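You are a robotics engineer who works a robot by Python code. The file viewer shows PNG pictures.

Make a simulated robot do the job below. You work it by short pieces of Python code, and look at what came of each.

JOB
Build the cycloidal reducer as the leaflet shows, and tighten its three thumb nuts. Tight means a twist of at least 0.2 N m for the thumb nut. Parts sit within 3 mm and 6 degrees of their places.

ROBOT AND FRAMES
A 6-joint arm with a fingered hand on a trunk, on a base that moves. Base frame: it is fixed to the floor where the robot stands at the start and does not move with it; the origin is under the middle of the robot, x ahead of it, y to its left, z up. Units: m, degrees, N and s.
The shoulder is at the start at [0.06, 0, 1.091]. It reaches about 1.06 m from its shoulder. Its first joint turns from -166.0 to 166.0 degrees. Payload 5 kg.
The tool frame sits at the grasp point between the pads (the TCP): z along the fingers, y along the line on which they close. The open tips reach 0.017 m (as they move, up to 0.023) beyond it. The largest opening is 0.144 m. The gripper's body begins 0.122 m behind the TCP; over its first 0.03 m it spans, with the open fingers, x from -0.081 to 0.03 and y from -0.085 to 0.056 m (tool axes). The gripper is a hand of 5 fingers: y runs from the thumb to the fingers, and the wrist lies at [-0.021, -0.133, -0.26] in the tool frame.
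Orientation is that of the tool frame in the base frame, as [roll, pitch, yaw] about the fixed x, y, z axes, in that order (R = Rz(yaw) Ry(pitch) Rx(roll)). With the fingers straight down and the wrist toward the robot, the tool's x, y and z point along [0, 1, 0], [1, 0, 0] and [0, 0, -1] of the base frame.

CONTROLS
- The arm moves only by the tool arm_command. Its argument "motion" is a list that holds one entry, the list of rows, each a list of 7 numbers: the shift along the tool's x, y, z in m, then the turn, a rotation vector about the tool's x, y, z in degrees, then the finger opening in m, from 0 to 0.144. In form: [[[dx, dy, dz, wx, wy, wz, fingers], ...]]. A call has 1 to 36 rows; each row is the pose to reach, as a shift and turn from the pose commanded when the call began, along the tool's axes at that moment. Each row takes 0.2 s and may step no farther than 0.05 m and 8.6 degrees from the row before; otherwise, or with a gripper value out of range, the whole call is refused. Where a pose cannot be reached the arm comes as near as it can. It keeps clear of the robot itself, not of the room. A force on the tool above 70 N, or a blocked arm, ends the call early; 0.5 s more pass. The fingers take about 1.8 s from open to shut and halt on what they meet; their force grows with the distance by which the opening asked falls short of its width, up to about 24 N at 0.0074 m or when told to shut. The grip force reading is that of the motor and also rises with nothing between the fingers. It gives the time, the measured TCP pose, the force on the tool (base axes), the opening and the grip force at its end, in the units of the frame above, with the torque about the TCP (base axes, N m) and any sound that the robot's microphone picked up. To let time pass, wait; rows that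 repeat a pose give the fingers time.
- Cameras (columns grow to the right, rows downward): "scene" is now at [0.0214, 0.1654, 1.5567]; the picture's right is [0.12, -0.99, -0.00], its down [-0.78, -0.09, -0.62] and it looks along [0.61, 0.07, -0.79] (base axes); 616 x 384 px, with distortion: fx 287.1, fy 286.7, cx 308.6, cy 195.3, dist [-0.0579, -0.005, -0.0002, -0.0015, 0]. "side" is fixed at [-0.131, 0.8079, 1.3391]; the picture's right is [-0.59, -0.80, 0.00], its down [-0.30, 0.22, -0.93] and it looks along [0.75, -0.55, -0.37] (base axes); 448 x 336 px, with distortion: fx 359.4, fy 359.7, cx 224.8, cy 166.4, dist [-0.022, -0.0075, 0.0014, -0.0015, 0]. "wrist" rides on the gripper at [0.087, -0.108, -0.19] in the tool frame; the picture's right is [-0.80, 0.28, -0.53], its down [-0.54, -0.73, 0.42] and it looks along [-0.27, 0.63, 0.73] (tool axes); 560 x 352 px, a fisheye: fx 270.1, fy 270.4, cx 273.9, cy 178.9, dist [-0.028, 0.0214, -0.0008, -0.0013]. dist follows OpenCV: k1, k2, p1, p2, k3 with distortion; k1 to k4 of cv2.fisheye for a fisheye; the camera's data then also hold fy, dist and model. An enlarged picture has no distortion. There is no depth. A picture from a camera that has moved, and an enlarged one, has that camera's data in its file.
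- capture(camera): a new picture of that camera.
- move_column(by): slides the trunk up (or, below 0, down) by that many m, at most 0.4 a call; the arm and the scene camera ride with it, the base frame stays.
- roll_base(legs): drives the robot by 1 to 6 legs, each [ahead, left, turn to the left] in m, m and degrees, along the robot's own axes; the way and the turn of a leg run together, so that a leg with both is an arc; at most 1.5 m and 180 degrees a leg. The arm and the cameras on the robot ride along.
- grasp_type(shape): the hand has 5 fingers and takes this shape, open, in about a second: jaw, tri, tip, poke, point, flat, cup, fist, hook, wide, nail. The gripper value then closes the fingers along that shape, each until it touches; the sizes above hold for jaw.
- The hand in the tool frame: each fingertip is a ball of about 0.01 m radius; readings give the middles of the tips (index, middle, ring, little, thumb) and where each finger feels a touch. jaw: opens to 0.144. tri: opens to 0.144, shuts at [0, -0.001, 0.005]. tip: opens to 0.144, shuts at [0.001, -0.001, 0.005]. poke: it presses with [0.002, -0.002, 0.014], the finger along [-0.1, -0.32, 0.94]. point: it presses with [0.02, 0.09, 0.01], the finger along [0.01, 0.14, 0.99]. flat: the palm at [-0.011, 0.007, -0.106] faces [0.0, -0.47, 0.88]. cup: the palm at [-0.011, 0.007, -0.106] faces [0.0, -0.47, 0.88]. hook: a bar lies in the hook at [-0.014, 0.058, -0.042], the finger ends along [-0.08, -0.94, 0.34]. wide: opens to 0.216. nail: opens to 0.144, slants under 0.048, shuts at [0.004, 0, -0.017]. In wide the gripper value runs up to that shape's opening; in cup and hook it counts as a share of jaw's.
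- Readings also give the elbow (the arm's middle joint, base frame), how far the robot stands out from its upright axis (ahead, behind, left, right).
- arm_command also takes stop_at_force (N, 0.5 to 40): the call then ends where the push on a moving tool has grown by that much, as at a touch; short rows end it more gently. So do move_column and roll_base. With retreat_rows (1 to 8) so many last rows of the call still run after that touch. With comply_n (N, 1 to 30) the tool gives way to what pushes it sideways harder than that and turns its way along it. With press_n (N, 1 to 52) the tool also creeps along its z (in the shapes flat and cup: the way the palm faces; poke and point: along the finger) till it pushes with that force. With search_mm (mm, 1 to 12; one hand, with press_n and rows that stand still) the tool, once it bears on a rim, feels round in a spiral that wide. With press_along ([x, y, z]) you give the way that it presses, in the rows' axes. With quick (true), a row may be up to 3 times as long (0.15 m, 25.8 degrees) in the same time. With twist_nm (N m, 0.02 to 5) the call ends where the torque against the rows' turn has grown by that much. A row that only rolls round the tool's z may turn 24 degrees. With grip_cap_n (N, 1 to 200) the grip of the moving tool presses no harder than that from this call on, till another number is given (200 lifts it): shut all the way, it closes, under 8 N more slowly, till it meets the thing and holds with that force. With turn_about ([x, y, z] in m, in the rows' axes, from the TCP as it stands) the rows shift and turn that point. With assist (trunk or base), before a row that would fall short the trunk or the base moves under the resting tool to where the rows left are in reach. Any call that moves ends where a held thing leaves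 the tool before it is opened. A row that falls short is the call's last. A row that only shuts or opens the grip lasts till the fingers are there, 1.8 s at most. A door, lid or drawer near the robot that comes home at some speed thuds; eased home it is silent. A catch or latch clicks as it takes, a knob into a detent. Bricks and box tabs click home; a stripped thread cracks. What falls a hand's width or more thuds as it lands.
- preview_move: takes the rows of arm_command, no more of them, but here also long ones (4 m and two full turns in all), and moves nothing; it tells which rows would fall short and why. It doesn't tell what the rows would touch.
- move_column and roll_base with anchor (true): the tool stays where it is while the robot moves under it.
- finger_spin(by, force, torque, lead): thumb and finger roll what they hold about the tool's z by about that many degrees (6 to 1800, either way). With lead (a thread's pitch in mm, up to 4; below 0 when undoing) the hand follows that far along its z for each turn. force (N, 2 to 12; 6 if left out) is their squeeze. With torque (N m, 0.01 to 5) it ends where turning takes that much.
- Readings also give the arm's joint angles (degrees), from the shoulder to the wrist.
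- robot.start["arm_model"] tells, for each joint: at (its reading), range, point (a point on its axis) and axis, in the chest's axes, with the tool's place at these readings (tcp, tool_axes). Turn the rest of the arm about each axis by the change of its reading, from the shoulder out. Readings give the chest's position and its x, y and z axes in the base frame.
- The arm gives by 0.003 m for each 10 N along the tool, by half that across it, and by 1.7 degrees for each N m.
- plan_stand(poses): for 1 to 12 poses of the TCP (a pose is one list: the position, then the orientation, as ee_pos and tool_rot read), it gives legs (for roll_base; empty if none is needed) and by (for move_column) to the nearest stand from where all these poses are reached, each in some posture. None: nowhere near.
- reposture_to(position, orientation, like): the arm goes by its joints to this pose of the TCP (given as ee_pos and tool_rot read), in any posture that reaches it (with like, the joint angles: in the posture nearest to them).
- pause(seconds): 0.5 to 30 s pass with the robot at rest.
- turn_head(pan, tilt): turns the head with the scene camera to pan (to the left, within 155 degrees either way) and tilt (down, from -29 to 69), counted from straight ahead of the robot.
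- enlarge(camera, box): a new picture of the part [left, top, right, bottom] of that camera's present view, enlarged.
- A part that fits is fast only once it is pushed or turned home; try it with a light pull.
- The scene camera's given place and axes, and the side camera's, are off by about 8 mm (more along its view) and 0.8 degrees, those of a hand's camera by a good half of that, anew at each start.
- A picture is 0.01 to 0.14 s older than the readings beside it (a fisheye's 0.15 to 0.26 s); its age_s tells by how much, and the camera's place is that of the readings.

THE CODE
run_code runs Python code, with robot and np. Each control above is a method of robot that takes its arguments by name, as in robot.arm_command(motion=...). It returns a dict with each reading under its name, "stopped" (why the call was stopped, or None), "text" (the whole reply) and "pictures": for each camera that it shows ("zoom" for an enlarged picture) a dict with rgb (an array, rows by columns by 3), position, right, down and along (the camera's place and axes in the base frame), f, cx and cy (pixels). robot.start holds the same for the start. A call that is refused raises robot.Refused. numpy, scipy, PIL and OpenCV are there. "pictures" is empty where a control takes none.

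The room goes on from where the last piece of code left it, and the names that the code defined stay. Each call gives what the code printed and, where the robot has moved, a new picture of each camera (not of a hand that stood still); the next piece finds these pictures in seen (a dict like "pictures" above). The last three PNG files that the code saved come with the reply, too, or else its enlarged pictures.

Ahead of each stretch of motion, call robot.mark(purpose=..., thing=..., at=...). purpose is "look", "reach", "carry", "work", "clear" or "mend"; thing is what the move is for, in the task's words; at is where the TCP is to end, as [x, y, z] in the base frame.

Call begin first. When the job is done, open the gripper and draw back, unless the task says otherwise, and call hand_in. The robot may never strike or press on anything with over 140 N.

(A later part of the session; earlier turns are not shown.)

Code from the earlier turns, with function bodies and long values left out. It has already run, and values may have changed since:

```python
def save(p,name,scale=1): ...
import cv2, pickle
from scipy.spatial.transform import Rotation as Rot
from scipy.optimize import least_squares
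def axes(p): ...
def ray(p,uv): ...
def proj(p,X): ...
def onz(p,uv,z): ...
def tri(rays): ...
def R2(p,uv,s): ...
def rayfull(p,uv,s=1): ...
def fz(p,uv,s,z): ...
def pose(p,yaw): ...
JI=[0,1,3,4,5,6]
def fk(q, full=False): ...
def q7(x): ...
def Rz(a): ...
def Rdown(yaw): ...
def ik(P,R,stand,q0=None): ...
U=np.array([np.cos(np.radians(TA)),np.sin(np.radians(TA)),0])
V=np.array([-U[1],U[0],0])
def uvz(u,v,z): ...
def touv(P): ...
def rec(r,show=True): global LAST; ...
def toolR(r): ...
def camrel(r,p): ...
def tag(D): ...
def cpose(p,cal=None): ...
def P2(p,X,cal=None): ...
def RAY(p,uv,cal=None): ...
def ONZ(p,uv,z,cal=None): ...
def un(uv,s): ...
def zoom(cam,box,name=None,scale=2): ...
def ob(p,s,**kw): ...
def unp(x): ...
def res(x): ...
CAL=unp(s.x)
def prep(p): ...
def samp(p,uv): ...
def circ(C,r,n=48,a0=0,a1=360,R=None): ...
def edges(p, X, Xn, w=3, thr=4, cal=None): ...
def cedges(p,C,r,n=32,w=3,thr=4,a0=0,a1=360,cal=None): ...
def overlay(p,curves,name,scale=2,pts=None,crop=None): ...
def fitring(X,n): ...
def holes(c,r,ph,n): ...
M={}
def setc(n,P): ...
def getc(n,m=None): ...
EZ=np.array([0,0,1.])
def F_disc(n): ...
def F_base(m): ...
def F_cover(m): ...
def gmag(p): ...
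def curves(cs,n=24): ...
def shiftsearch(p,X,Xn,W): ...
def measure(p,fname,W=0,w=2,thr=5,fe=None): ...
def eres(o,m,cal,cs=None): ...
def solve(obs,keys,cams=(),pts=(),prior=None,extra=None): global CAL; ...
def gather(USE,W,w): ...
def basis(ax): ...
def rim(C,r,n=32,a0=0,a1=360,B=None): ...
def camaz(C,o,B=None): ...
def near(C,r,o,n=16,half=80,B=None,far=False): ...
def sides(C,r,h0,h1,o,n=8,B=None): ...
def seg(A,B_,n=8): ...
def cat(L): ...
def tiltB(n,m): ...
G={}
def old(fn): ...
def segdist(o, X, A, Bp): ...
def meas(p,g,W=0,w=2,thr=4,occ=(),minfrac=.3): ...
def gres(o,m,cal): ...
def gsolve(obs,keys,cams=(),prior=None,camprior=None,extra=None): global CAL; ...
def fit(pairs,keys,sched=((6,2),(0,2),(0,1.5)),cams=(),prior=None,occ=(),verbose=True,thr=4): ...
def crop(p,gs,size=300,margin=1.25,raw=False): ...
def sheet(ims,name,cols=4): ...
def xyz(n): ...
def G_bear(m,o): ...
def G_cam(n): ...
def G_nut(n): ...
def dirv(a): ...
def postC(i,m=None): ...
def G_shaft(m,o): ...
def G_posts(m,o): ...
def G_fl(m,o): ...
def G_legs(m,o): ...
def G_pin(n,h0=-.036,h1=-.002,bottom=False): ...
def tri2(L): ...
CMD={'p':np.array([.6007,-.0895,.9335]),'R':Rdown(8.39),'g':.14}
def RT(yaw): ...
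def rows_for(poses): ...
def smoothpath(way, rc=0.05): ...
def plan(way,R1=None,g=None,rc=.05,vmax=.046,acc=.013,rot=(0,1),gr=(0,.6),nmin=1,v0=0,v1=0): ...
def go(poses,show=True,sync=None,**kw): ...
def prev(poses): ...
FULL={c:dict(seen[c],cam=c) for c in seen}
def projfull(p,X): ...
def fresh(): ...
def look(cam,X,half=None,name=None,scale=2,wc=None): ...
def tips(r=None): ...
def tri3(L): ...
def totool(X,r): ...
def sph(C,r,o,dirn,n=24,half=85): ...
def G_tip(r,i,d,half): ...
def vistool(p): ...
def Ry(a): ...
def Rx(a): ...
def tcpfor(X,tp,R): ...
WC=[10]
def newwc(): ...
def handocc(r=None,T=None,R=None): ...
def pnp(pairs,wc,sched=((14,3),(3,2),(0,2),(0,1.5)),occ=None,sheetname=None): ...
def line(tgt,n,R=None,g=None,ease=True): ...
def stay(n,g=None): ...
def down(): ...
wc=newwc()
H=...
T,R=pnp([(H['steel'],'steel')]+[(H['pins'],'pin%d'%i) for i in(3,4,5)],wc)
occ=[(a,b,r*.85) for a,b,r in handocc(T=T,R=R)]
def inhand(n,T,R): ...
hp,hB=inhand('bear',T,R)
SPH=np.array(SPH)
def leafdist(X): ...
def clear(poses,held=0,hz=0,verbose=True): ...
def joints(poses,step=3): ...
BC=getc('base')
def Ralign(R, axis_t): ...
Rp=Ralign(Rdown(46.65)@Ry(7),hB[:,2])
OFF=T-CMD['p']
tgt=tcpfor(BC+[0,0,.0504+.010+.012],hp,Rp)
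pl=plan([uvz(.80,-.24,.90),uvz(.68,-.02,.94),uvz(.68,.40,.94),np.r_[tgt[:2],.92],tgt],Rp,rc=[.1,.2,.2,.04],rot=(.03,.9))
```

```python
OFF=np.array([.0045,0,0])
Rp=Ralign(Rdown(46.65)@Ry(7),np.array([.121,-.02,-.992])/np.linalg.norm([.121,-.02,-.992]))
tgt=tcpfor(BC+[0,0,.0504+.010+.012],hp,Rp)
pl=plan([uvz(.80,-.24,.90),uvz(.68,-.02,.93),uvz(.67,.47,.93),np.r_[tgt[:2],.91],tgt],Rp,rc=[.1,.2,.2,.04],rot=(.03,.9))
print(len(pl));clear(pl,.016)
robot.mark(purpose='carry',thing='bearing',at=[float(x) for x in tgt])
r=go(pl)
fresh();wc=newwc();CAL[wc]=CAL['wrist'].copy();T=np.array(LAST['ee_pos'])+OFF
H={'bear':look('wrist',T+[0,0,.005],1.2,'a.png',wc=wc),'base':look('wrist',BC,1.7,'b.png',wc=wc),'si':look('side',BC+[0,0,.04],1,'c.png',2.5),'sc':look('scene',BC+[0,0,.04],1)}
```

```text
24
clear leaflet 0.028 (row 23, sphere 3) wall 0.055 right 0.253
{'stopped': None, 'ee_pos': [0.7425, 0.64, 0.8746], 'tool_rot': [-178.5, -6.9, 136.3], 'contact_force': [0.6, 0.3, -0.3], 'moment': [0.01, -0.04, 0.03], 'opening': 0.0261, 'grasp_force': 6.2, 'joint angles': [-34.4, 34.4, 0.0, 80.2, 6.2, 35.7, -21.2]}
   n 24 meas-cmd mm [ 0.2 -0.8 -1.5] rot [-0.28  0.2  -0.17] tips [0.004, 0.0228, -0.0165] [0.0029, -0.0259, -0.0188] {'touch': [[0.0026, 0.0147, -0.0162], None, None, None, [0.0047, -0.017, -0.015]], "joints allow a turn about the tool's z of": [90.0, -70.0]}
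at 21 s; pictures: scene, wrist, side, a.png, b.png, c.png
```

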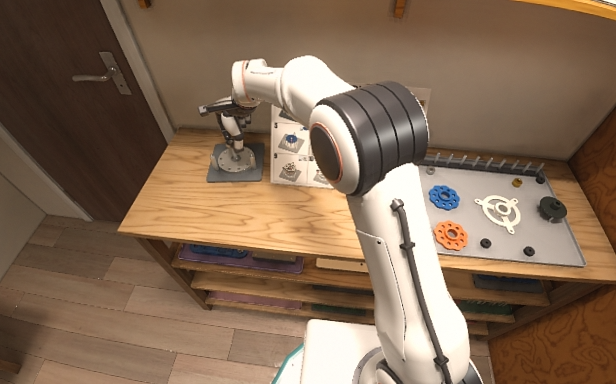

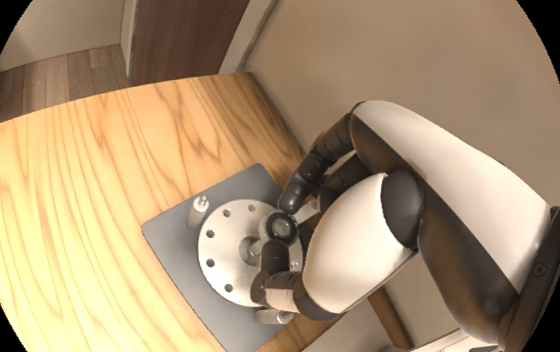

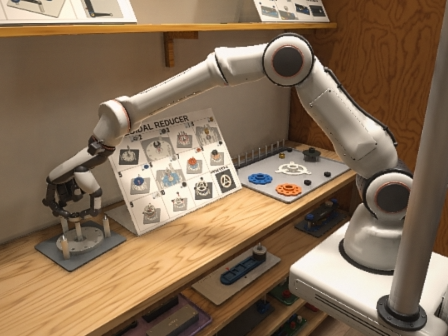

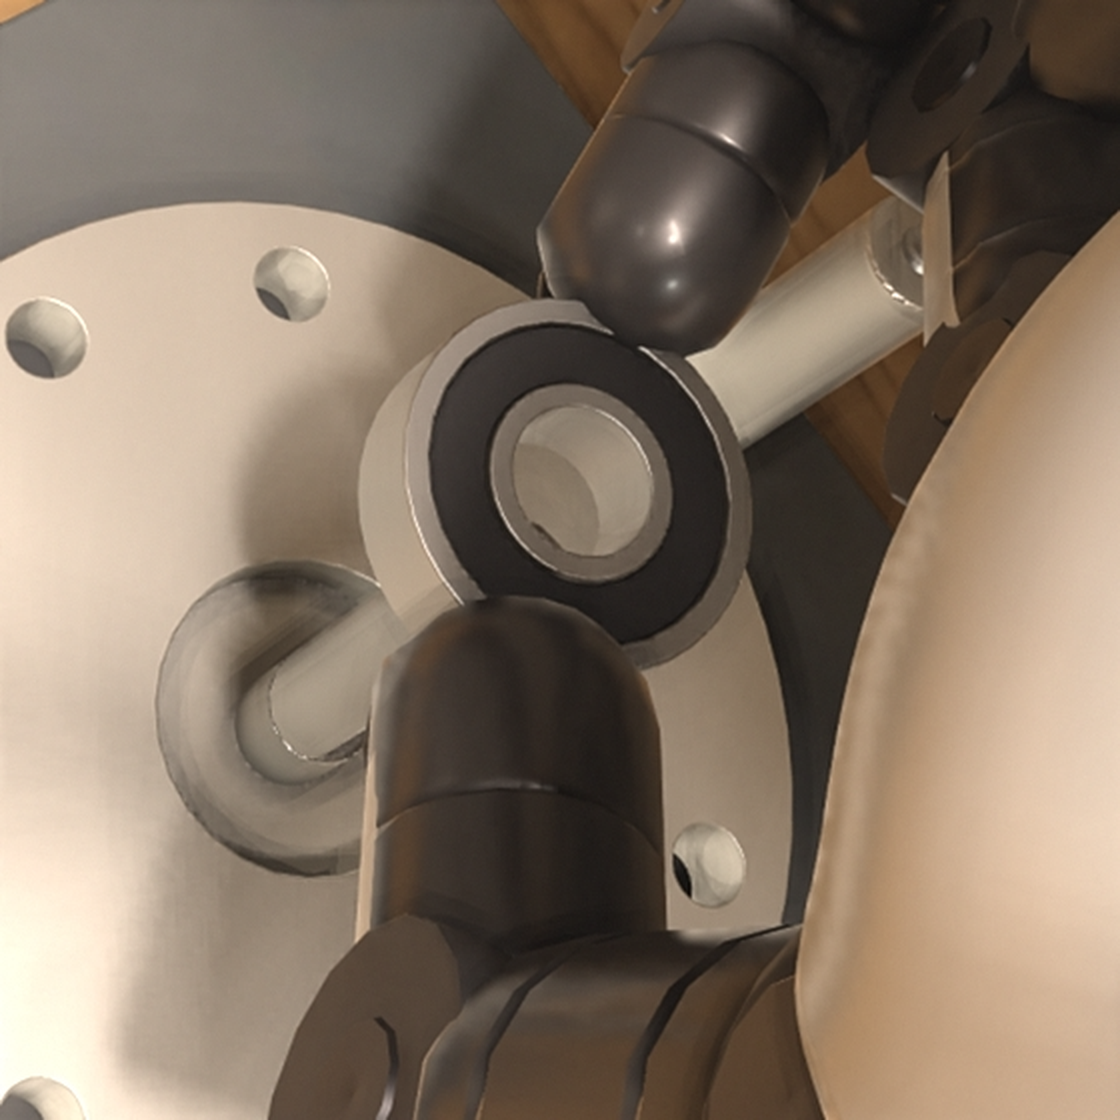

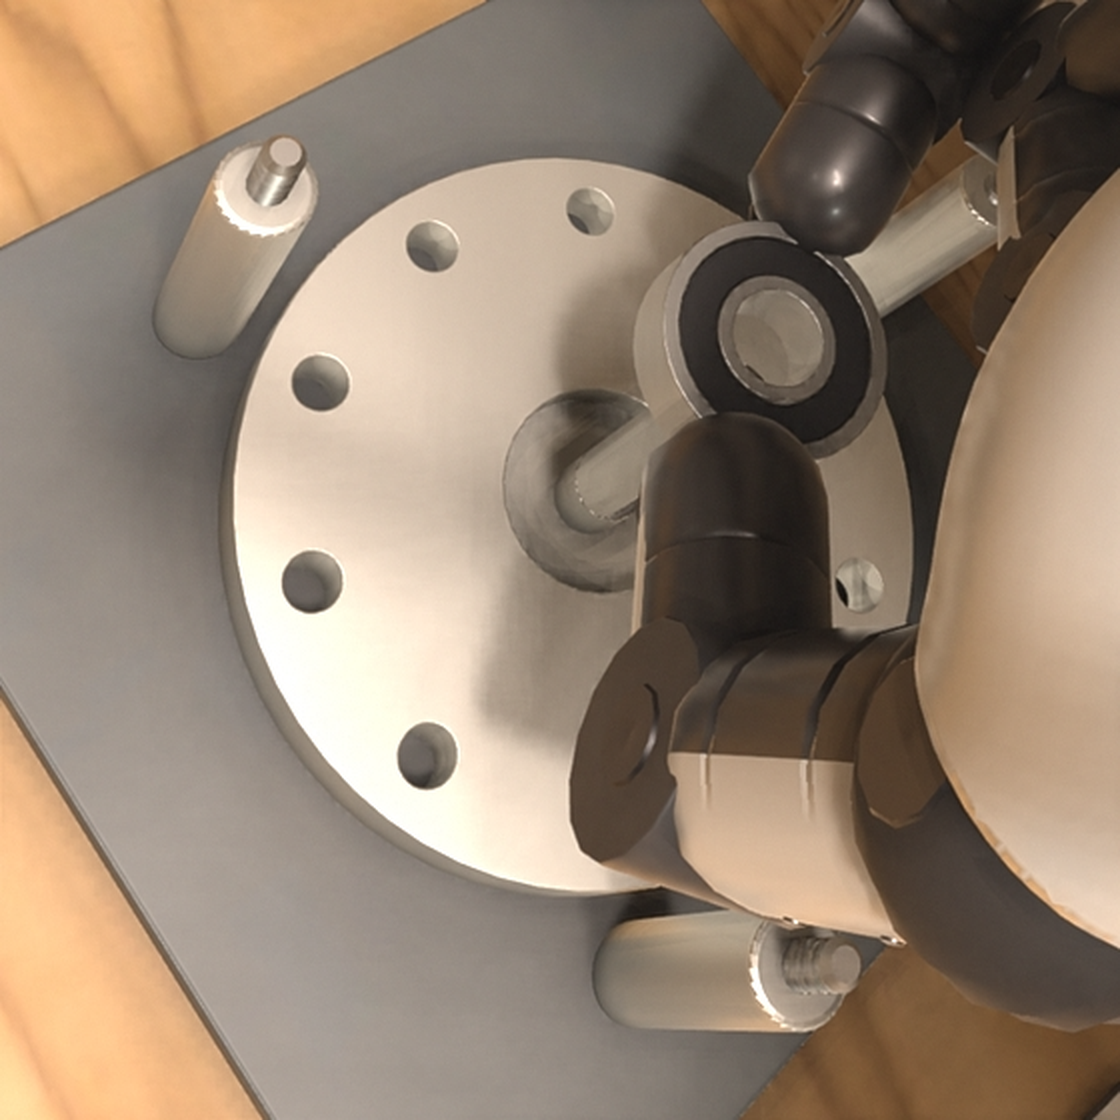

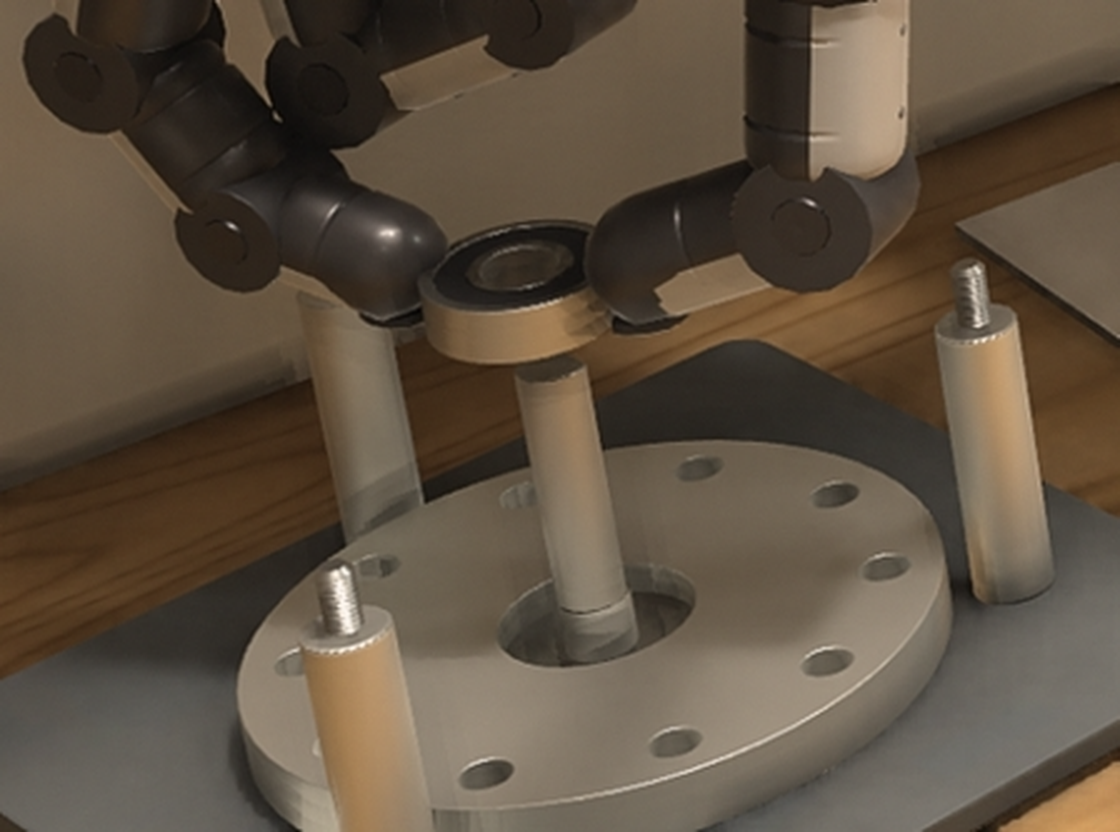

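```python
setc('off',OFF)
T,R=pnp([(H['base'],'base'),(H['base'],'posts')],wc,sched=((16,3),(3,3),(0,2),(0,1.5)),occ=handocc()+[(T+[0,0,.01],T+[0,0,.014],.017)])
setc('off',T-LAST['ee_pos']);OFF=T-CMD['p']
setc('bear',T+R@hp);M.update(beartx=0,bearty=0)
occ=[(a,b,r*.85) for a,b,r in handocc(T=T,R=R)]
obs=fit([(H['bear'],'bear'),(H['si'],'bear')],xyz('bear')+['beartx','bearty'],sched=((12,3),(2,2),(0,1.5)),occ=occ)
hp,hB=inhand('bear',T,R);print(hp,hB[:,2],np.degrees([M['beartx'],M['bearty']]),getc('bear')-BC)
sheet([crop(H[k],'bear',400) for k in('bear','si','sc')]+[crop(H['base'],['base','posts'],400,1),crop(H['si'],['base','shaft'],400,1),crop(H['sc'],['base','posts'],400,1)],'a.png',3)
```

```text
res [('w13', 'base', 207, 0.39), ('w13', 'posts', 67, 0.29)]
  visTCP [0.7443 0.6435 0.8746] -cmd [ 2.   2.7 -1.5] -meas [1.8 3.5 0. ] rot-cmd [-0.2   0.38 -0.17]
bearx=0.7427(0.0000) beary=0.6420(0.0000) bearz=0.8901(0.0000) beartx=-0.0109(0.0023) bearty=-0.0081(0.0035)
  res [('w13', 'bear', 79, 0.2), ('side', 'bear', 91, 0.27)]
[ 0.002  -0.0025 -0.0153] [ 0.1257 -0.0404 -0.9912] [-0.6228 -0.4628] [-0.0031  0.0025  0.0719]
at 21 s; pictures: a.png
```

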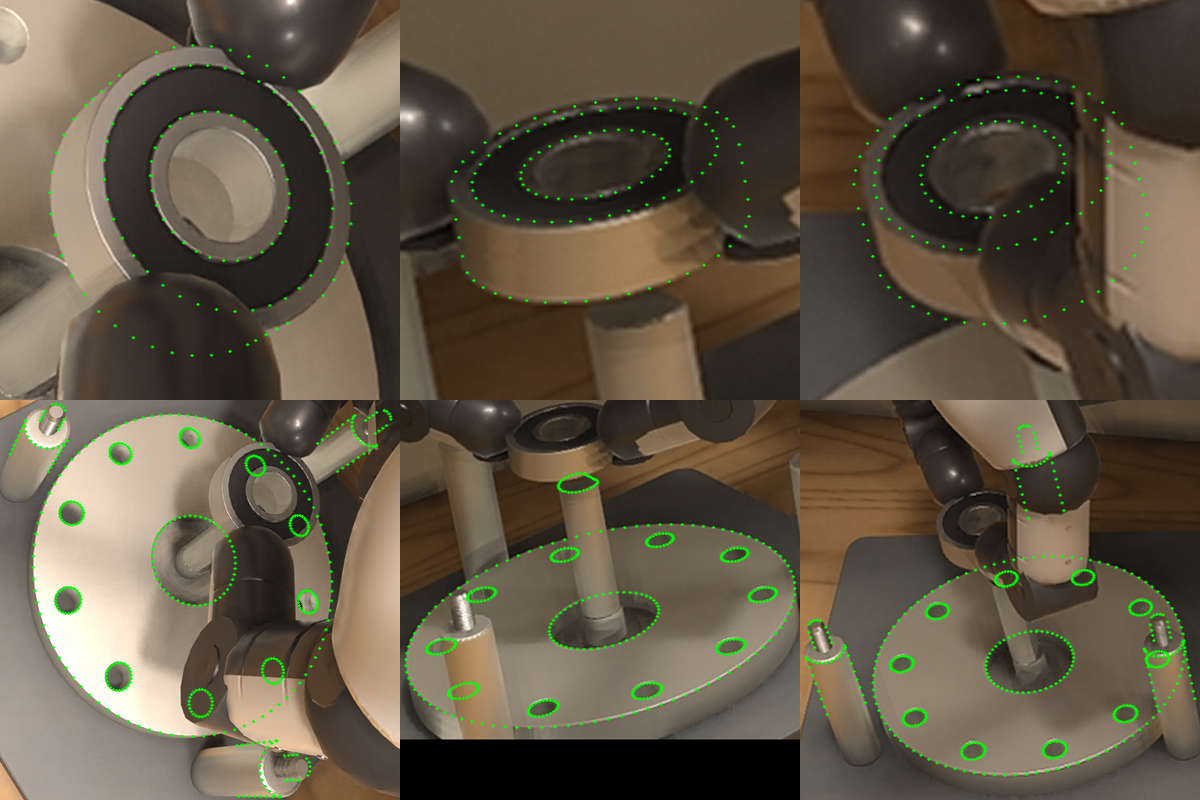

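```python
def correct(X_now,X_want,dR=None):
    # move so that the held point goes from X_now to X_want, with turn dR (world) about it
    dR=np.eye(3) if dR is None else dR;Tv=CMD['p']+OFF
    return np.array(X_want)+dR@(Tv-X_now)-OFF,dR@CMD['R']
def upright(n):
    a=tiltB(n,M)[:,2];v=np.cross(a,EZ);return Rot.from_rotvec(v).as_matrix()
p1,R1=correct(getc('bear'),BC+[0,0,.0504+.010+.003],upright('bear'))
robot.mark(purpose='carry',thing='bearing',at=[float(x) for x in p1])
r=go(line(p1,3,R1))
WC=[WC[0],wc]
def basecheck(extra_occ=(),feats=('base','posts')):
    global OFF,H,wc,T,R
    fresh();wc=newwc();T=np.array(LAST['ee_pos'])+getc('off')
    H={'w':look('wrist',T+[0,0,.0],1.2,wc=wc),'base':look('wrist',BC+[0,0,.005],1.8,wc=wc),'si':look('side',BC+[0,0,.04],1),'sc':look('scene',BC+[0,0,.04],1)}
    T,R=pnp([(H['base'],f) for f in feats],wc,sched=((12,3),(3,3),(0,2),(0,1.5)),occ=handocc()+list(extra_occ))
    setc('off',T-LAST['ee_pos']);OFF=T-CMD['p']
basecheck([(BC+[0,0,.057],BC+[0,0,.06],.017)])
setc('bear',T+R@hp);occ=[(a,b,r*.85) for a,b,r in handocc(T=T,R=R)]
obs=fit([(H['w'],'bear'),(H['si'],'bear')],xyz('bear')+['beartx','bearty'],sched=((6,3),(2,2),(0,1.5)),occ=occ)
hp,hB=inhand('bear',T,R);print(hp,hB[:,2],np.degrees([M['beartx'],M['bearty']]),getc('bear')-BC)
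sheet([crop(H[k],['bear','shaft'],400) for k in('w','si','sc')],'a.png',3)
```

```text
{'stopped': None, 'ee_pos': [0.7464, 0.6366, 0.865], 'tool_rot': [-178.0, -7.3, 136.3], 'contact_force': [0.6, 0.0, -0.4], 'moment': [-0.02, 0.05, 0.05], 'opening': 0.0261, 'grasp_force': 5.9, 'joint angles': [-33.9, 35.3, 0.0, 80.1, 7.2, 35.5, -22.2]}
   n 3 meas-cmd mm [ 1.1 -1.7 -2.6] rot [ 0.09  0.21 -0.11] tips [0.004, 0.0228, -0.0165] [0.0029, -0.0259, -0.0188] {'touch': [[0.0028, 0.0149, -0.0154], None, None, None, [0.0048, -0.017, -0.0152]], "joints allow a turn about the tool's z of": [90.0, -70.0]}

  res [('w14', 'base', 199, 0.37), ('w14', 'posts', 69, 0.25)]
  visTCP [0.7482 0.6413 0.8652] -cmd [ 3.   3.1 -2.4] -meas [1.8 4.7 0.2] rot-cmd [ 0.19  0.01 -0.33]
bearx=0.7471(0.0001) beary=0.6400(0.0000) bearz=0.8798(0.0001) beartx=-0.0098(0.0023) bearty=-0.0165(0.0045)
  res [('w14', 'bear', 78, 0.21), ('side', 'bear', 65, 0.7)]
[ 0.0017 -0.0021 -0.0145] [ 0.1215 -0.0498 -0.9913] [-0.5642 -0.948 ] [0.0013 0.0005 0.0617]
at 22 s; pictures: scene, wrist, side, a.png
```

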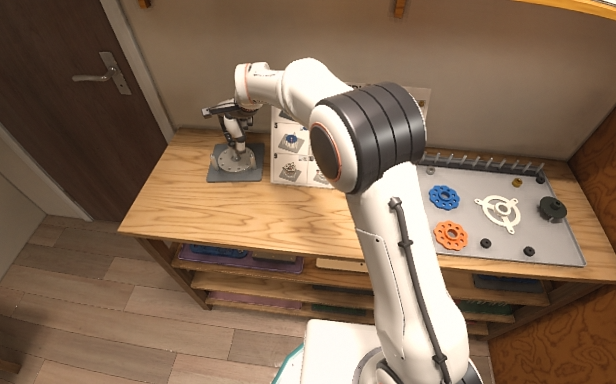

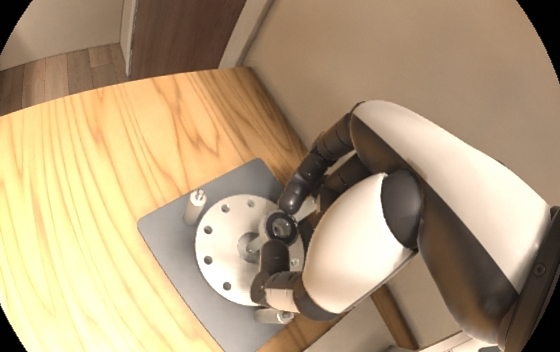

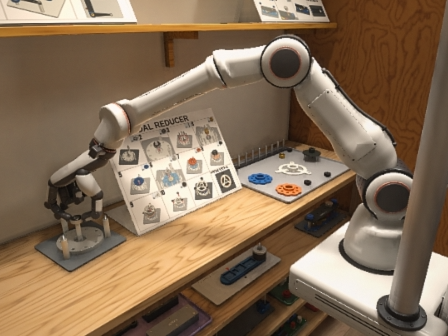

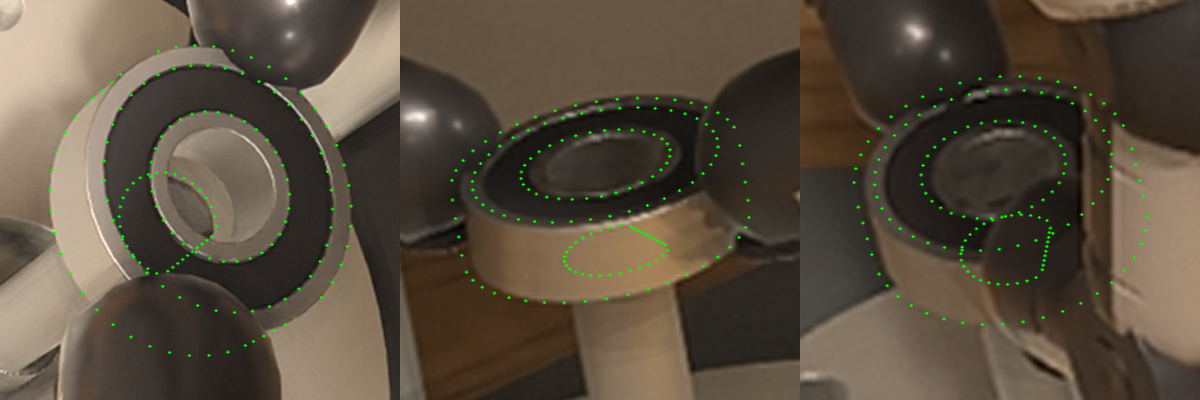

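```python
def localshift(p,feats,occ=(),verbose=True):
    # slide a standing camera's picture onto the resting base
    for W,w in((3,2),(0,1.5)):
        obs=[o for o in(meas(p,f,W,w,4,occ,.15) for f in feats) if o is not None]
        r=np.concatenate([gres(o,M,CAL) for o in obs]);n=np.vstack([o['n'] for o in obs])
        s=least_squares(lambda x:(r+n@x)/.3,[0,0],loss='cauchy').x;p['cx']+=s[0];p['cy']+=s[1]
        if W: tot=s.copy()
        else: tot+=s
    if verbose: print('  shift',p['cam'],np.round(tot,2),round(np.median(np.abs(r+n@s)),2))
postocc=[]
localshift(H['si'],['base','posts'],occ);localshift(H['sc'],['base','posts'],occ)
setc('bear',BC+[0,0,.0625])
obs=fit([(H['sc'],'bear'),(H['si'],'bear')],xyz('bear')+['beartx','bearty'],sched=((3,2),(0,2),(0,1.5)),occ=handocc(T=T,R=R));print(getc('bear')-BC)
ims=[crop(H[k],['bear','shaft'],400) for k in('w','si','sc')]
obs=fit([(H['w'],'bear'),(H['sc'],'bear'),(H['si'],'bear'),(H['base'],'base'),(H['base'],'posts')],xyz('bear')+['beartx','bearty'],cams=[wc],sched=((6,2),(1,2),(0,1.5)),occ=handocc(T=T,R=R));print(getc('bear')-BC)
T,R=vistool(H['w']);print(T-CMD['p'],Rot.from_matrix(R@CMD['R'].T).as_rotvec(degrees=True),inhand('bear',T,R))
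sheet(ims+[crop(H[k],['bear','shaft'],400) for k in('w','si','sc')],'a.png',3)
sheet([crop(H['base'],['base','posts'],1300,1)],'b.png')
print([H[k]['age_s'] for k in H])
```

```text
shift side [-0.18 -0.16] 0.21
  shift scene [-0.13  0.06] 0.14
bearx=0.7553(0.0053) beary=0.6374(0.0010) bearz=0.8753(0.0028) beartx=-0.0269(0.0085) bearty=-0.0138(0.0074)
  res [('side', 'bear', 78, 0.28)]
[ 0.0094 -0.0022  0.0571]
bearx=0.7549(0.0001) beary=0.6375(0.0000) bearz=0.8755(0.0001) beartx=-0.0276(0.0044) bearty=-0.0178(0.0064)
  res [('w14', 'bear', 16, 0.58), ('side', 'bear', 76, 0.25), ('w14', 'base', 204, 0.36), ('w14', 'posts', 67, 0.21)]
[ 0.009  -0.0021  0.0574]
[ 0.003   0.003  -0.0025] [ 0.2569  0.0043 -0.3145] (array([-0.006 ,  0.0015, -0.0113]), array([[-0.7116,  0.6897,  0.1339],
       [ 0.6886,  0.7225, -0.062 ],
       [-0.1395,  0.0481, -0.9891]]))
[0.202, 0.202, 0.035, 0.019]
at 22 s; pictures: a.png, b.png
```

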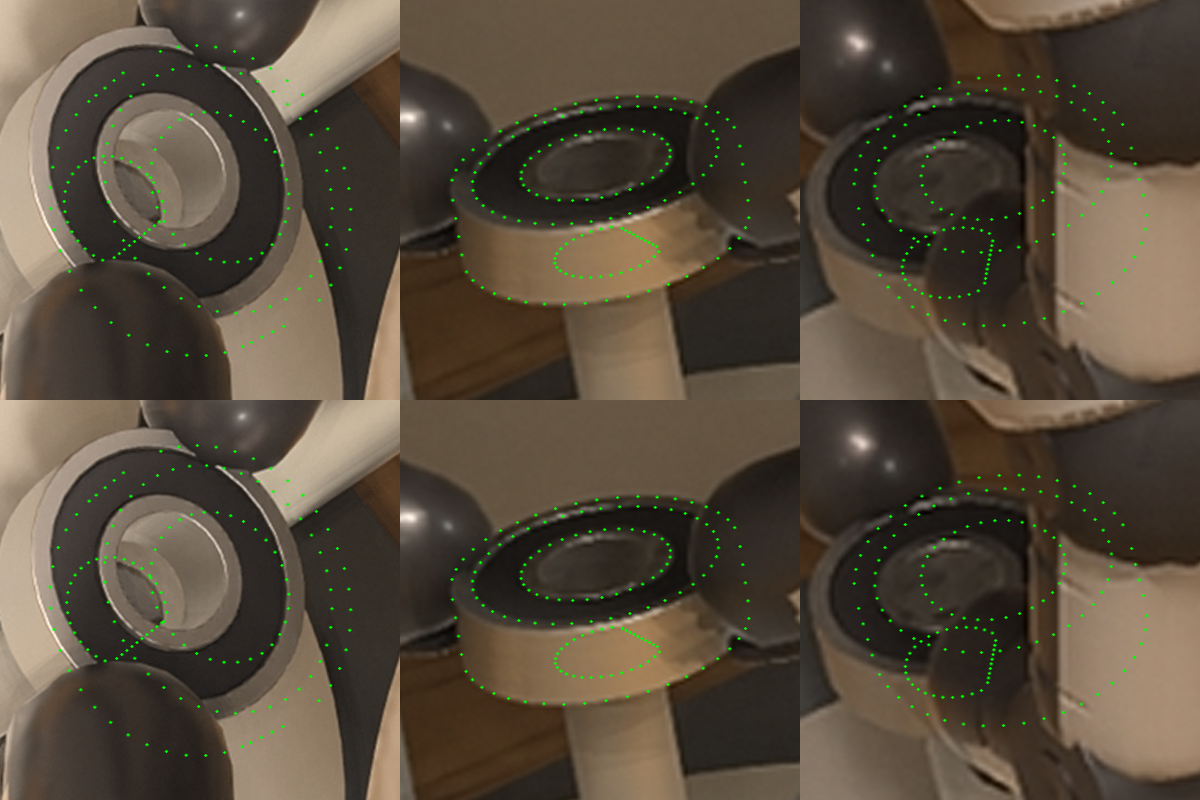

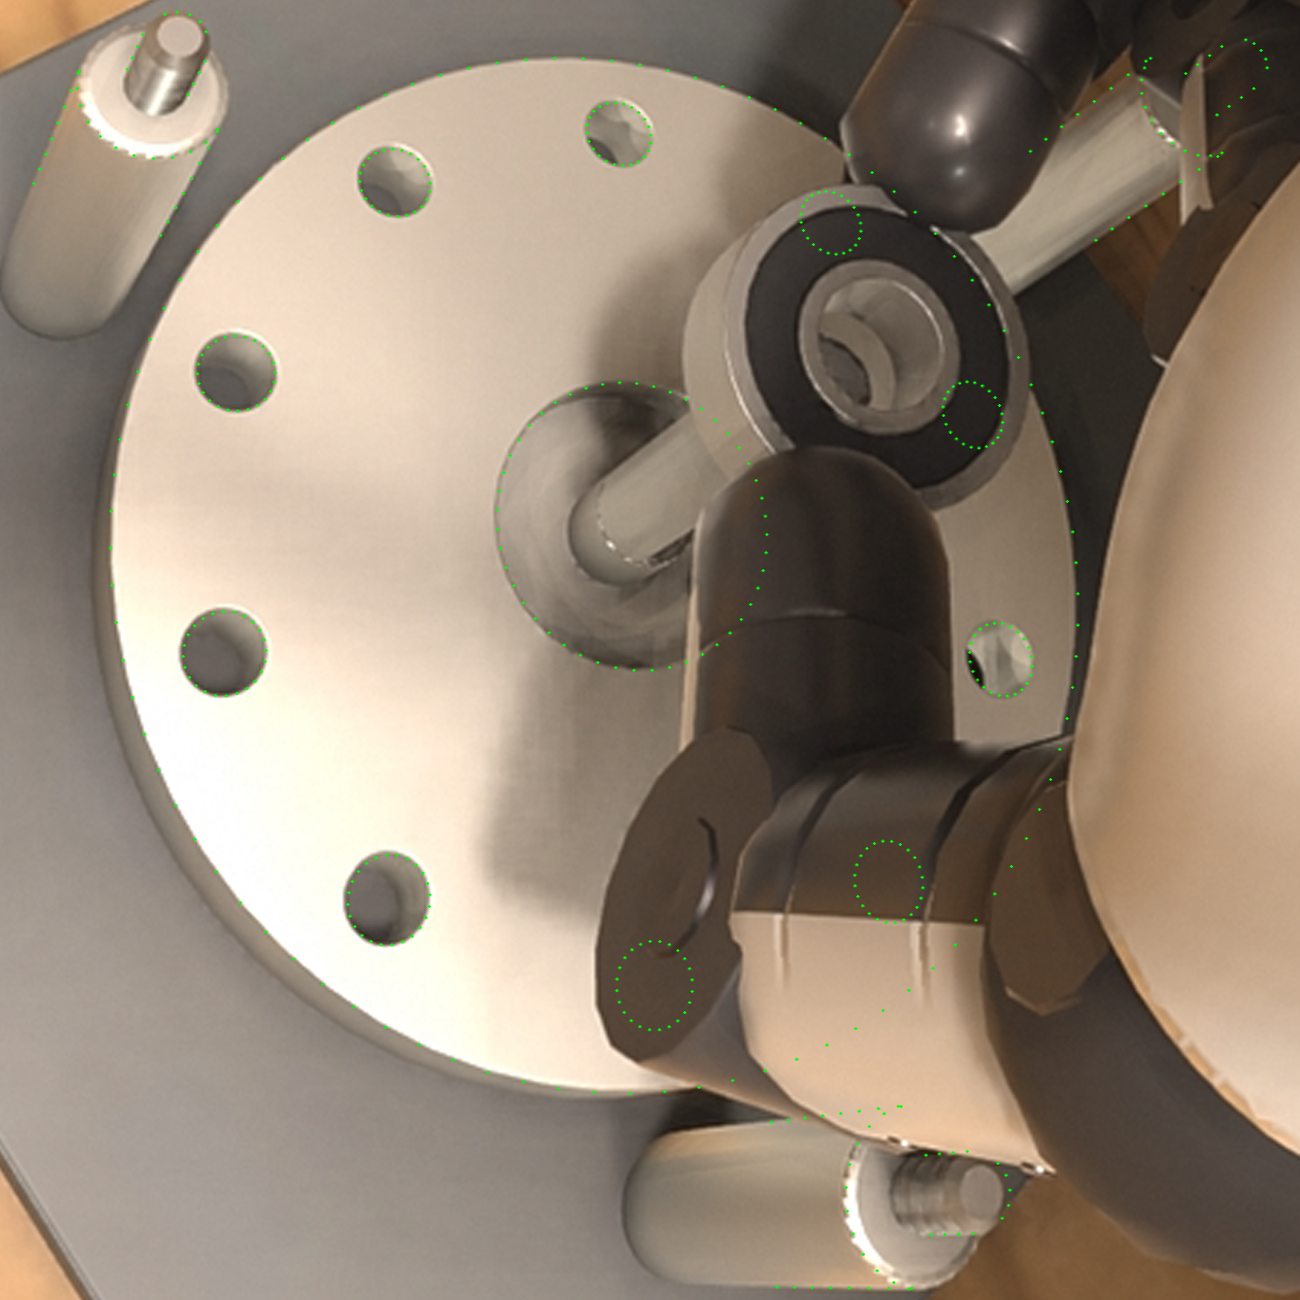

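```python
Hold=H;wold=wc
r=rec(robot.pause(seconds=.5))
WC=[WC[0],wc]
basecheck([(BC+[0,0,.057],BC+[0,0,.06],.017)])
occ=[(a,b,r*.75) for a,b,r in handocc(T=T,R=R)]
localshift(H['si'],['base','posts'],occ);localshift(H['sc'],['base','posts'],occ)
def fitheld(n,g,views,sched=((5,3),(1,2),(0,1.5)),extra=(),occ_=None,prior_sd=.003):
    pr={k:(M[k],prior_sd) for k in xyz(n)};pr.update({n+'tx':(0,.06),n+'ty':(0,.06)})
    o=[(a,b,r*.75) for a,b,r in handocc(T=T,R=R)]+list(occ_ or [])
    return fit([(H[v],g) for v in views],xyz(n)+[n+'tx',n+'ty']+list(extra),sched=sched,prior=pr,occ=o)
for views in(['w'],['si','sc'],['w','si','sc']):
    setc('bear',T+R@np.array([.002,-.0025,-.0153]));M.update(beartx=0,bearty=0)
    fitheld('bear','bear',views);print(views,getc('bear')-BC,inhand('bear',T,R)[0])
sheet([crop(H[k],['bear','shaft'],400) for k in('w','si','sc')],'a.png',3)
print(FULL['wrist']['position'],Hold['w']['position'])
```

```text
{'stopped': None, 'ee_pos': [0.7464, 0.6367, 0.8652], 'tool_rot': [-178.0, -7.3, 136.3], 'contact_force': [0.8, 0.0, 0.3], 'moment': [-0.01, -0.01, 0.0], 'opening': 0.0261, 'grasp_force': 6.5, 'joint angles': [-33.9, 35.3, 0.0, 80.1, 7.2, 35.5, -22.2]}

  res [('w15', 'base', 196, 0.35), ('w15', 'posts', 68, 0.24)]
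  visTCP [0.7486 0.6402 0.8647] -cmd [ 3.3  2.  -2.9] -meas [ 2.2  3.5 -0.5] rot-cmd [ 0.27  0.04 -0.3 ]
  shift side [-0.19 -0.16] 0.21
  shift scene [-0.07 -0.02] 0.15
bearx=0.7473(0.0001) beary=0.6388(0.0000) bearz=0.8798(0.0002) beartx=-0.0087(0.0031) bearty=-0.0135(0.0044)
  res [('w15', 'bear', 89, 0.19)]
['w'] [ 0.0014 -0.0008  0.0616] [ 0.0019 -0.0024 -0.0149]
bearx=0.7475(0.0001) beary=0.6390(0.0000) bearz=0.8797(0.0001) beartx=-0.0056(0.0048) bearty=-0.0126(0.0056)
  res [('side', 'bear', 94, 0.28), ('scene', 'bear', 48, 0.26)]
['si', 'sc'] [ 0.0016 -0.0006  0.0615] [ 0.0018 -0.0021 -0.0148]
bearx=0.7474(0.0000) beary=0.6389(0.0000) bearz=0.8796(0.0000) beartx=-0.0089(0.0023) bearty=-0.0132(0.0033)
  res [('w15', 'bear', 89, 0.18), ('side', 'bear', 95, 0.28), ('scene', 'bear', 48, 0.4)]
['w', 'si', 'sc'] [ 0.0015 -0.0007  0.0615] [ 0.0018 -0.0023 -0.0148]
[0.6321 0.6076 1.068 ] [0.6321 0.6075 1.0679]
at 23 s; pictures: scene, wrist, side, a.png
```

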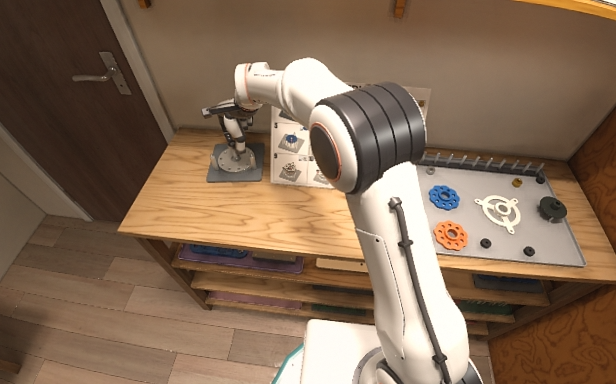

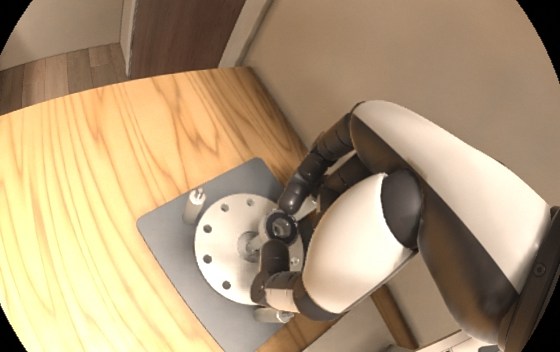

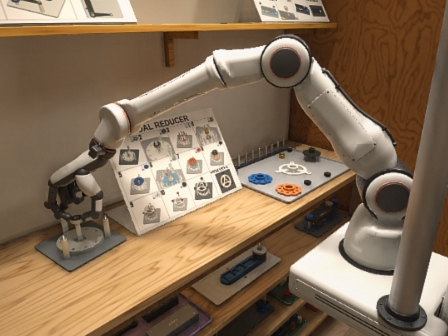

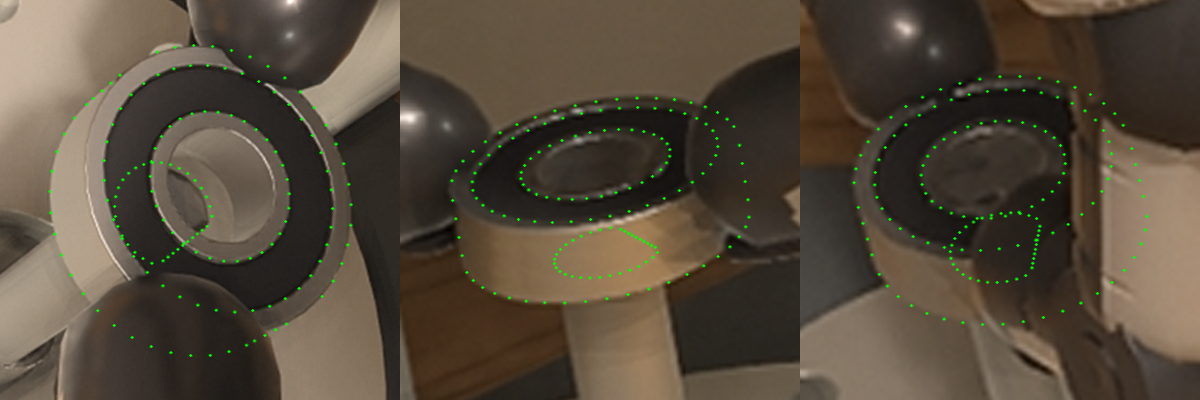

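```python
p1,R1=correct(getc('bear'),BC+[-.0000,.0002,.0615],upright('bear'))
robot.mark(purpose='carry',thing='bearing',at=[float(x) for x in p1])
r=go(line(p1,2,R1)+[(p1,R1,0.)])
WC=[WC[0],wc]
basecheck([(BC+[0,0,.057],BC+[0,0,.06],.017)])
def shifts():
    o=[(a,b,r*.75) for a,b,r in handocc(T=T,R=R)]
    localshift(H['si'],['base','posts'],o);localshift(H['sc'],['base','posts'],o)
shifts()
for views in(['w'],['si','sc']):
    setc('bear',T+R@np.array([.0018,-.0023,-.0148]));M.update(beartx=0,bearty=0)
    fitheld('bear','bear',views);print(views,getc('bear')-BC,inhand('bear',T,R)[0])
```

```text
{'stopped': None, 'ee_pos': [0.7438, 0.6368, 0.8659], 'tool_rot': [-177.2, -7.0, 136.1], 'contact_force': [-0.5, -0.6, -1.4], 'moment': [0.02, -0.02, 0.01], 'opening': 0.0261, 'grasp_force': 5.8, 'joint angles': [-34.1, 35.6, 0.0, 79.3, 5.6, 36.9, -21.4]}
   n 3 meas-cmd mm [ 0.2 -2.2 -1.7] rot [ 0.07  0.03 -0.21] tips [0.004, 0.0228, -0.0165] [0.0029, -0.0259, -0.0188] {'touch': [[0.0026, 0.0146, -0.0153], None, None, None, [0.004, -0.0169, -0.0154]], "joints allow a turn about the tool's z of": [90.0, -70.0]}

  res [('w16', 'base', 199, 0.39), ('w16', 'posts', 66, 0.27)]
  visTCP [0.7471 0.6406 0.8654] -cmd [ 3.4  1.6 -2.2] -meas [ 3.3  3.8 -0.5] rot-cmd [ 0.31 -0.04 -0.35]
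  shift side [-0.18 -0.16] 0.21
  shift scene [-0.07 -0.02] 0.15
bearx=0.7459(0.0001) beary=0.6394(0.0000) bearz=0.8804(0.0002) beartx=-0.0002(0.0031) bearty=-0.0028(0.0042)
  res [('w16', 'bear', 89, 0.17)]
['w'] [ 0.0001 -0.0001  0.0622] [ 0.0019 -0.0023 -0.0148]
bearx=0.7462(0.0001) beary=0.6394(0.0000) bearz=0.8801(0.0001) beartx=0.0026(0.0049) bearty=-0.0011(0.0052)
  res [('side', 'bear', 93, 0.31), ('scene', 'bear', 47, 0.27)]
['si', 'sc'] [ 0.0003 -0.0002  0.0619] [ 0.0016 -0.0021 -0.0145]
at 24 s; pictures: scene, wrist, side, 140_zoom.png, 141_zoom.png, 142_zoom.png
```

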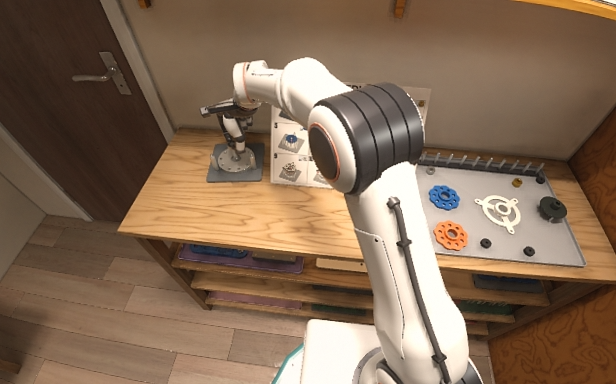

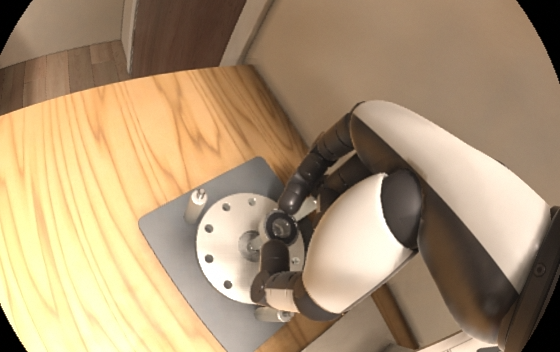

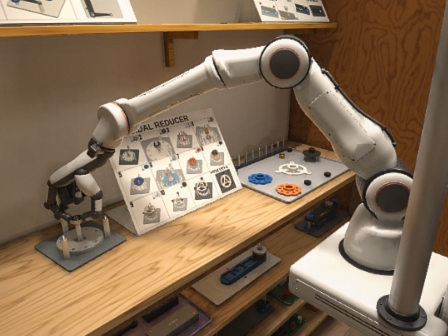

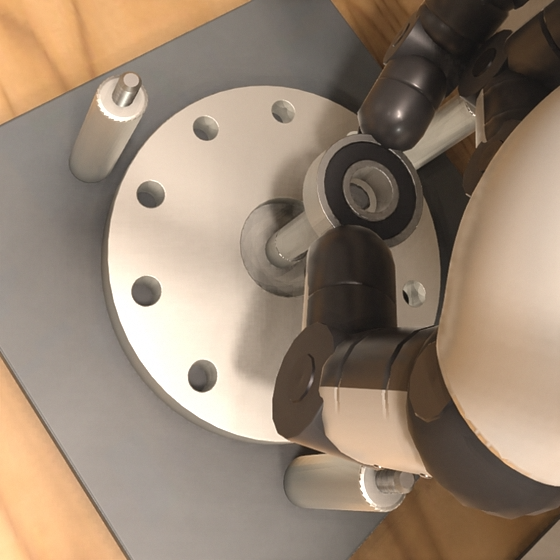

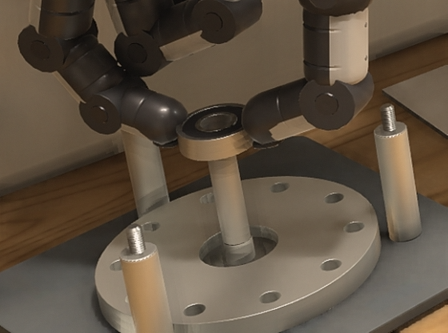

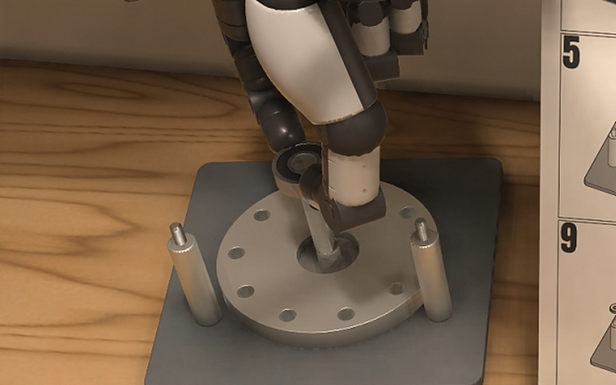

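```python
def descend(dz,first=(.0015,.0015,.002,.002),step=.005):
    zs=list(np.cumsum(first));zs=[z for z in zs if z<dz]
    z=zs[-1] if zs else 0;n=int(np.ceil((dz-z)/step));zs+=list(np.linspace(z,dz,n+1)[1:])
    return [(CMD['p']-[0,0,z],CMD['R'],CMD['g']) for z in zs]
robot.mark(purpose='carry',thing='bearing',at=[float(x) for x in CMD['p']-[0,0,.052]])
r=go(descend(.052),stop_at_force=4)
def peek(X=None,name='a.png',cams=('wrist','side','scene'),size=420):
    fresh();X=np.array(LAST['ee_pos'])+getc('off') if X is None else X;ims=[]
    for c in cams:
        z=look(c,X,1.15 if c=='wrist' else 1);a=z['rgb'];h=min(a.shape[:2]);u=int(np.clip(P2(z,X)[0,0]-h/2,0,a.shape[1]-h))
        ims.append(cv2.resize(a[:h,u:u+h],(size,size),interpolation=cv2.INTER_CUBIC))
    sheet(ims,name)
peek(BC+[0,0,.02])
```

```text
{'stopped': None, 'ee_pos': [0.7451, 0.6388, 0.8148], 'tool_rot': [-177.4, -7.0, 136.1], 'contact_force': [-0.5, -1.6, 2.1], 'moment': [-0.02, 0.02, 0.0], 'opening': 0.0255, 'grasp_force': 6.2, 'joint angles': [-34.1, 39.0, 0.0, 81.3, 10.1, 30.8, -22.9]}
   n 13 meas-cmd mm [ 1.5 -0.2 -0.8] rot [ 0.21 -0.11 -0.23] tips [0.003, 0.0219, -0.0157] [0.0029, -0.0256, -0.0179] {'touch': [[0.0015, 0.0146, -0.013], None, None, None, [0.0028, -0.0185, -0.0122]], "joints allow a turn about the tool's z of": [0.0, -70.0]}
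at 27 s; pictures: scene, wrist, side, a.png
```

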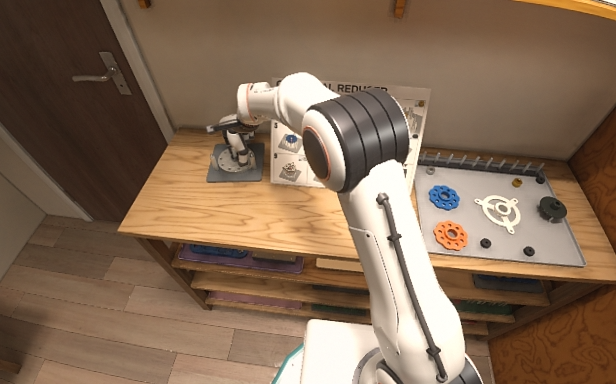

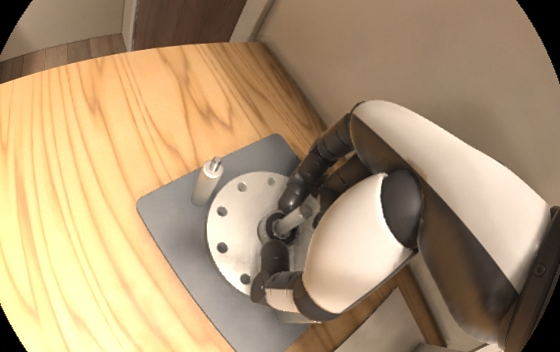

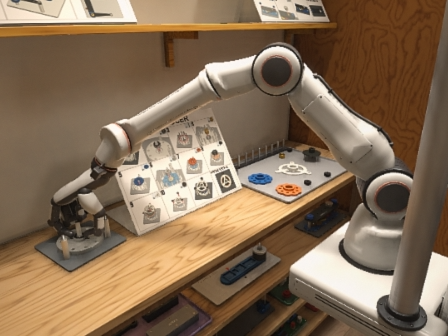

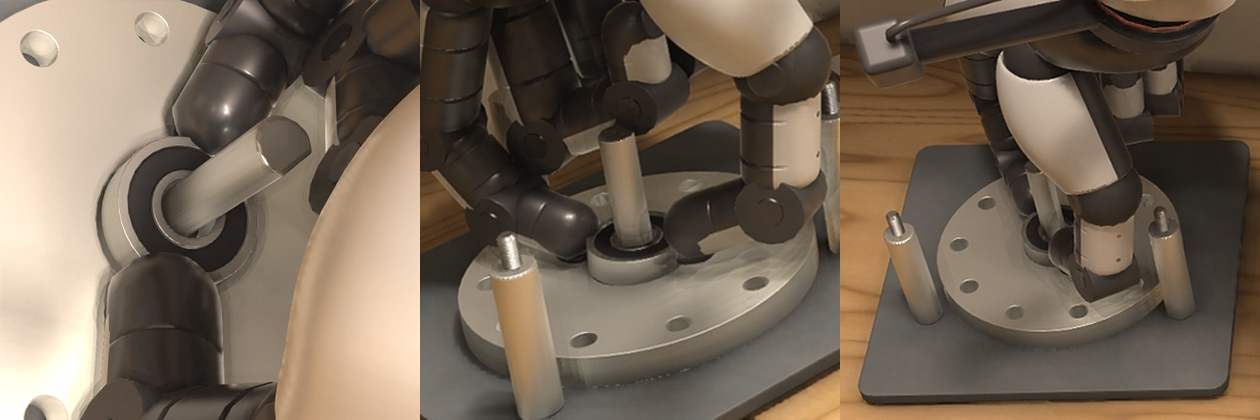

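```python
robot.mark(purpose='clear',thing='bearing',at=[float(x) for x in CMD['p']+[0,0,.009]])
p0=CMD['p'].copy()
r=go([(p0+[0,0,.0005],CMD['R'],.038),(p0+[0,0,.001],CMD['R'],.038),(p0+[0,0,.005],CMD['R'],.038),(p0+[0,0,.009],CMD['R'],.038),(p0+[0,0,.009],CMD['R'],.038)])
basecheck();shifts()
setc('bear',BC+[0,0,.005]);M.update(beartx=0,bearty=0)
G['beartop']=lambda m,o:cat([rim(getc('bear',m),m['brs1'],40,B=tiltB('bear',m)),rim(getc('bear',m),m['brs0'],32,B=tiltB('bear',m))])
SHAFT=[(BC+[0,0,.008],BC+[0,0,.048],.007)]
fitheld('bear','beartop',['w','si'],sched=((10,3),(1,2),(0,1.5)),occ_=SHAFT);print(getc('bear')-BC)
sheet([crop(H[k],['beartop'],400,2) for k in('w','si','sc')],'a.png',3)
```

```text
{'stopped': None, 'ee_pos': [0.7406, 0.6383, 0.8213], 'tool_rot': [-177.3, -6.8, 136.5], 'contact_force': [-7.0, 0.2, -1.0], 'moment': [0.01, -0.17, 0.15], 'opening': 0.0396, 'grasp_force': 0.0, 'joint angles': [-34.4, 38.2, 0.0, 81.6, 9.2, 31.3, -22.7]}
   n 5 meas-cmd mm [-3.  -0.7 -3.3] rot [ 0.   -0.19  0.18] tips [0.0018, 0.03, -0.0158] [0.0036, -0.0306, -0.018] {'touch': [None, [-0.0217, 0.0538, -0.0452], None, None, None], "joints allow a turn about the tool's z of": [0.0, -70.0]}

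  res [('w17', 'base', 165, 0.48), ('w17', 'posts', 39, 0.3)]
  visTCP [0.7435 0.6413 0.8205] -cmd [-0.1  2.3 -4. ] -meas [ 2.9  3.  -0.8] rot-cmd [ 0.15 -0.19  0.05]
  shift side [-0.17 -0.23] 0.22
  shift scene [0.02 0.11] 0.16
bearx=0.7462(0.0001) beary=0.6397(0.0000) bearz=0.8217(0.0001) beartx=-0.0009(0.0069) bearty=-0.0227(0.0059)
  res [('w17', 'beartop', 45, 0.38), ('side', 'beartop', 55, 0.42)]
[0.0003 0.0001 0.0035]
at 29 s; pictures: scene, wrist, side, a.png
```

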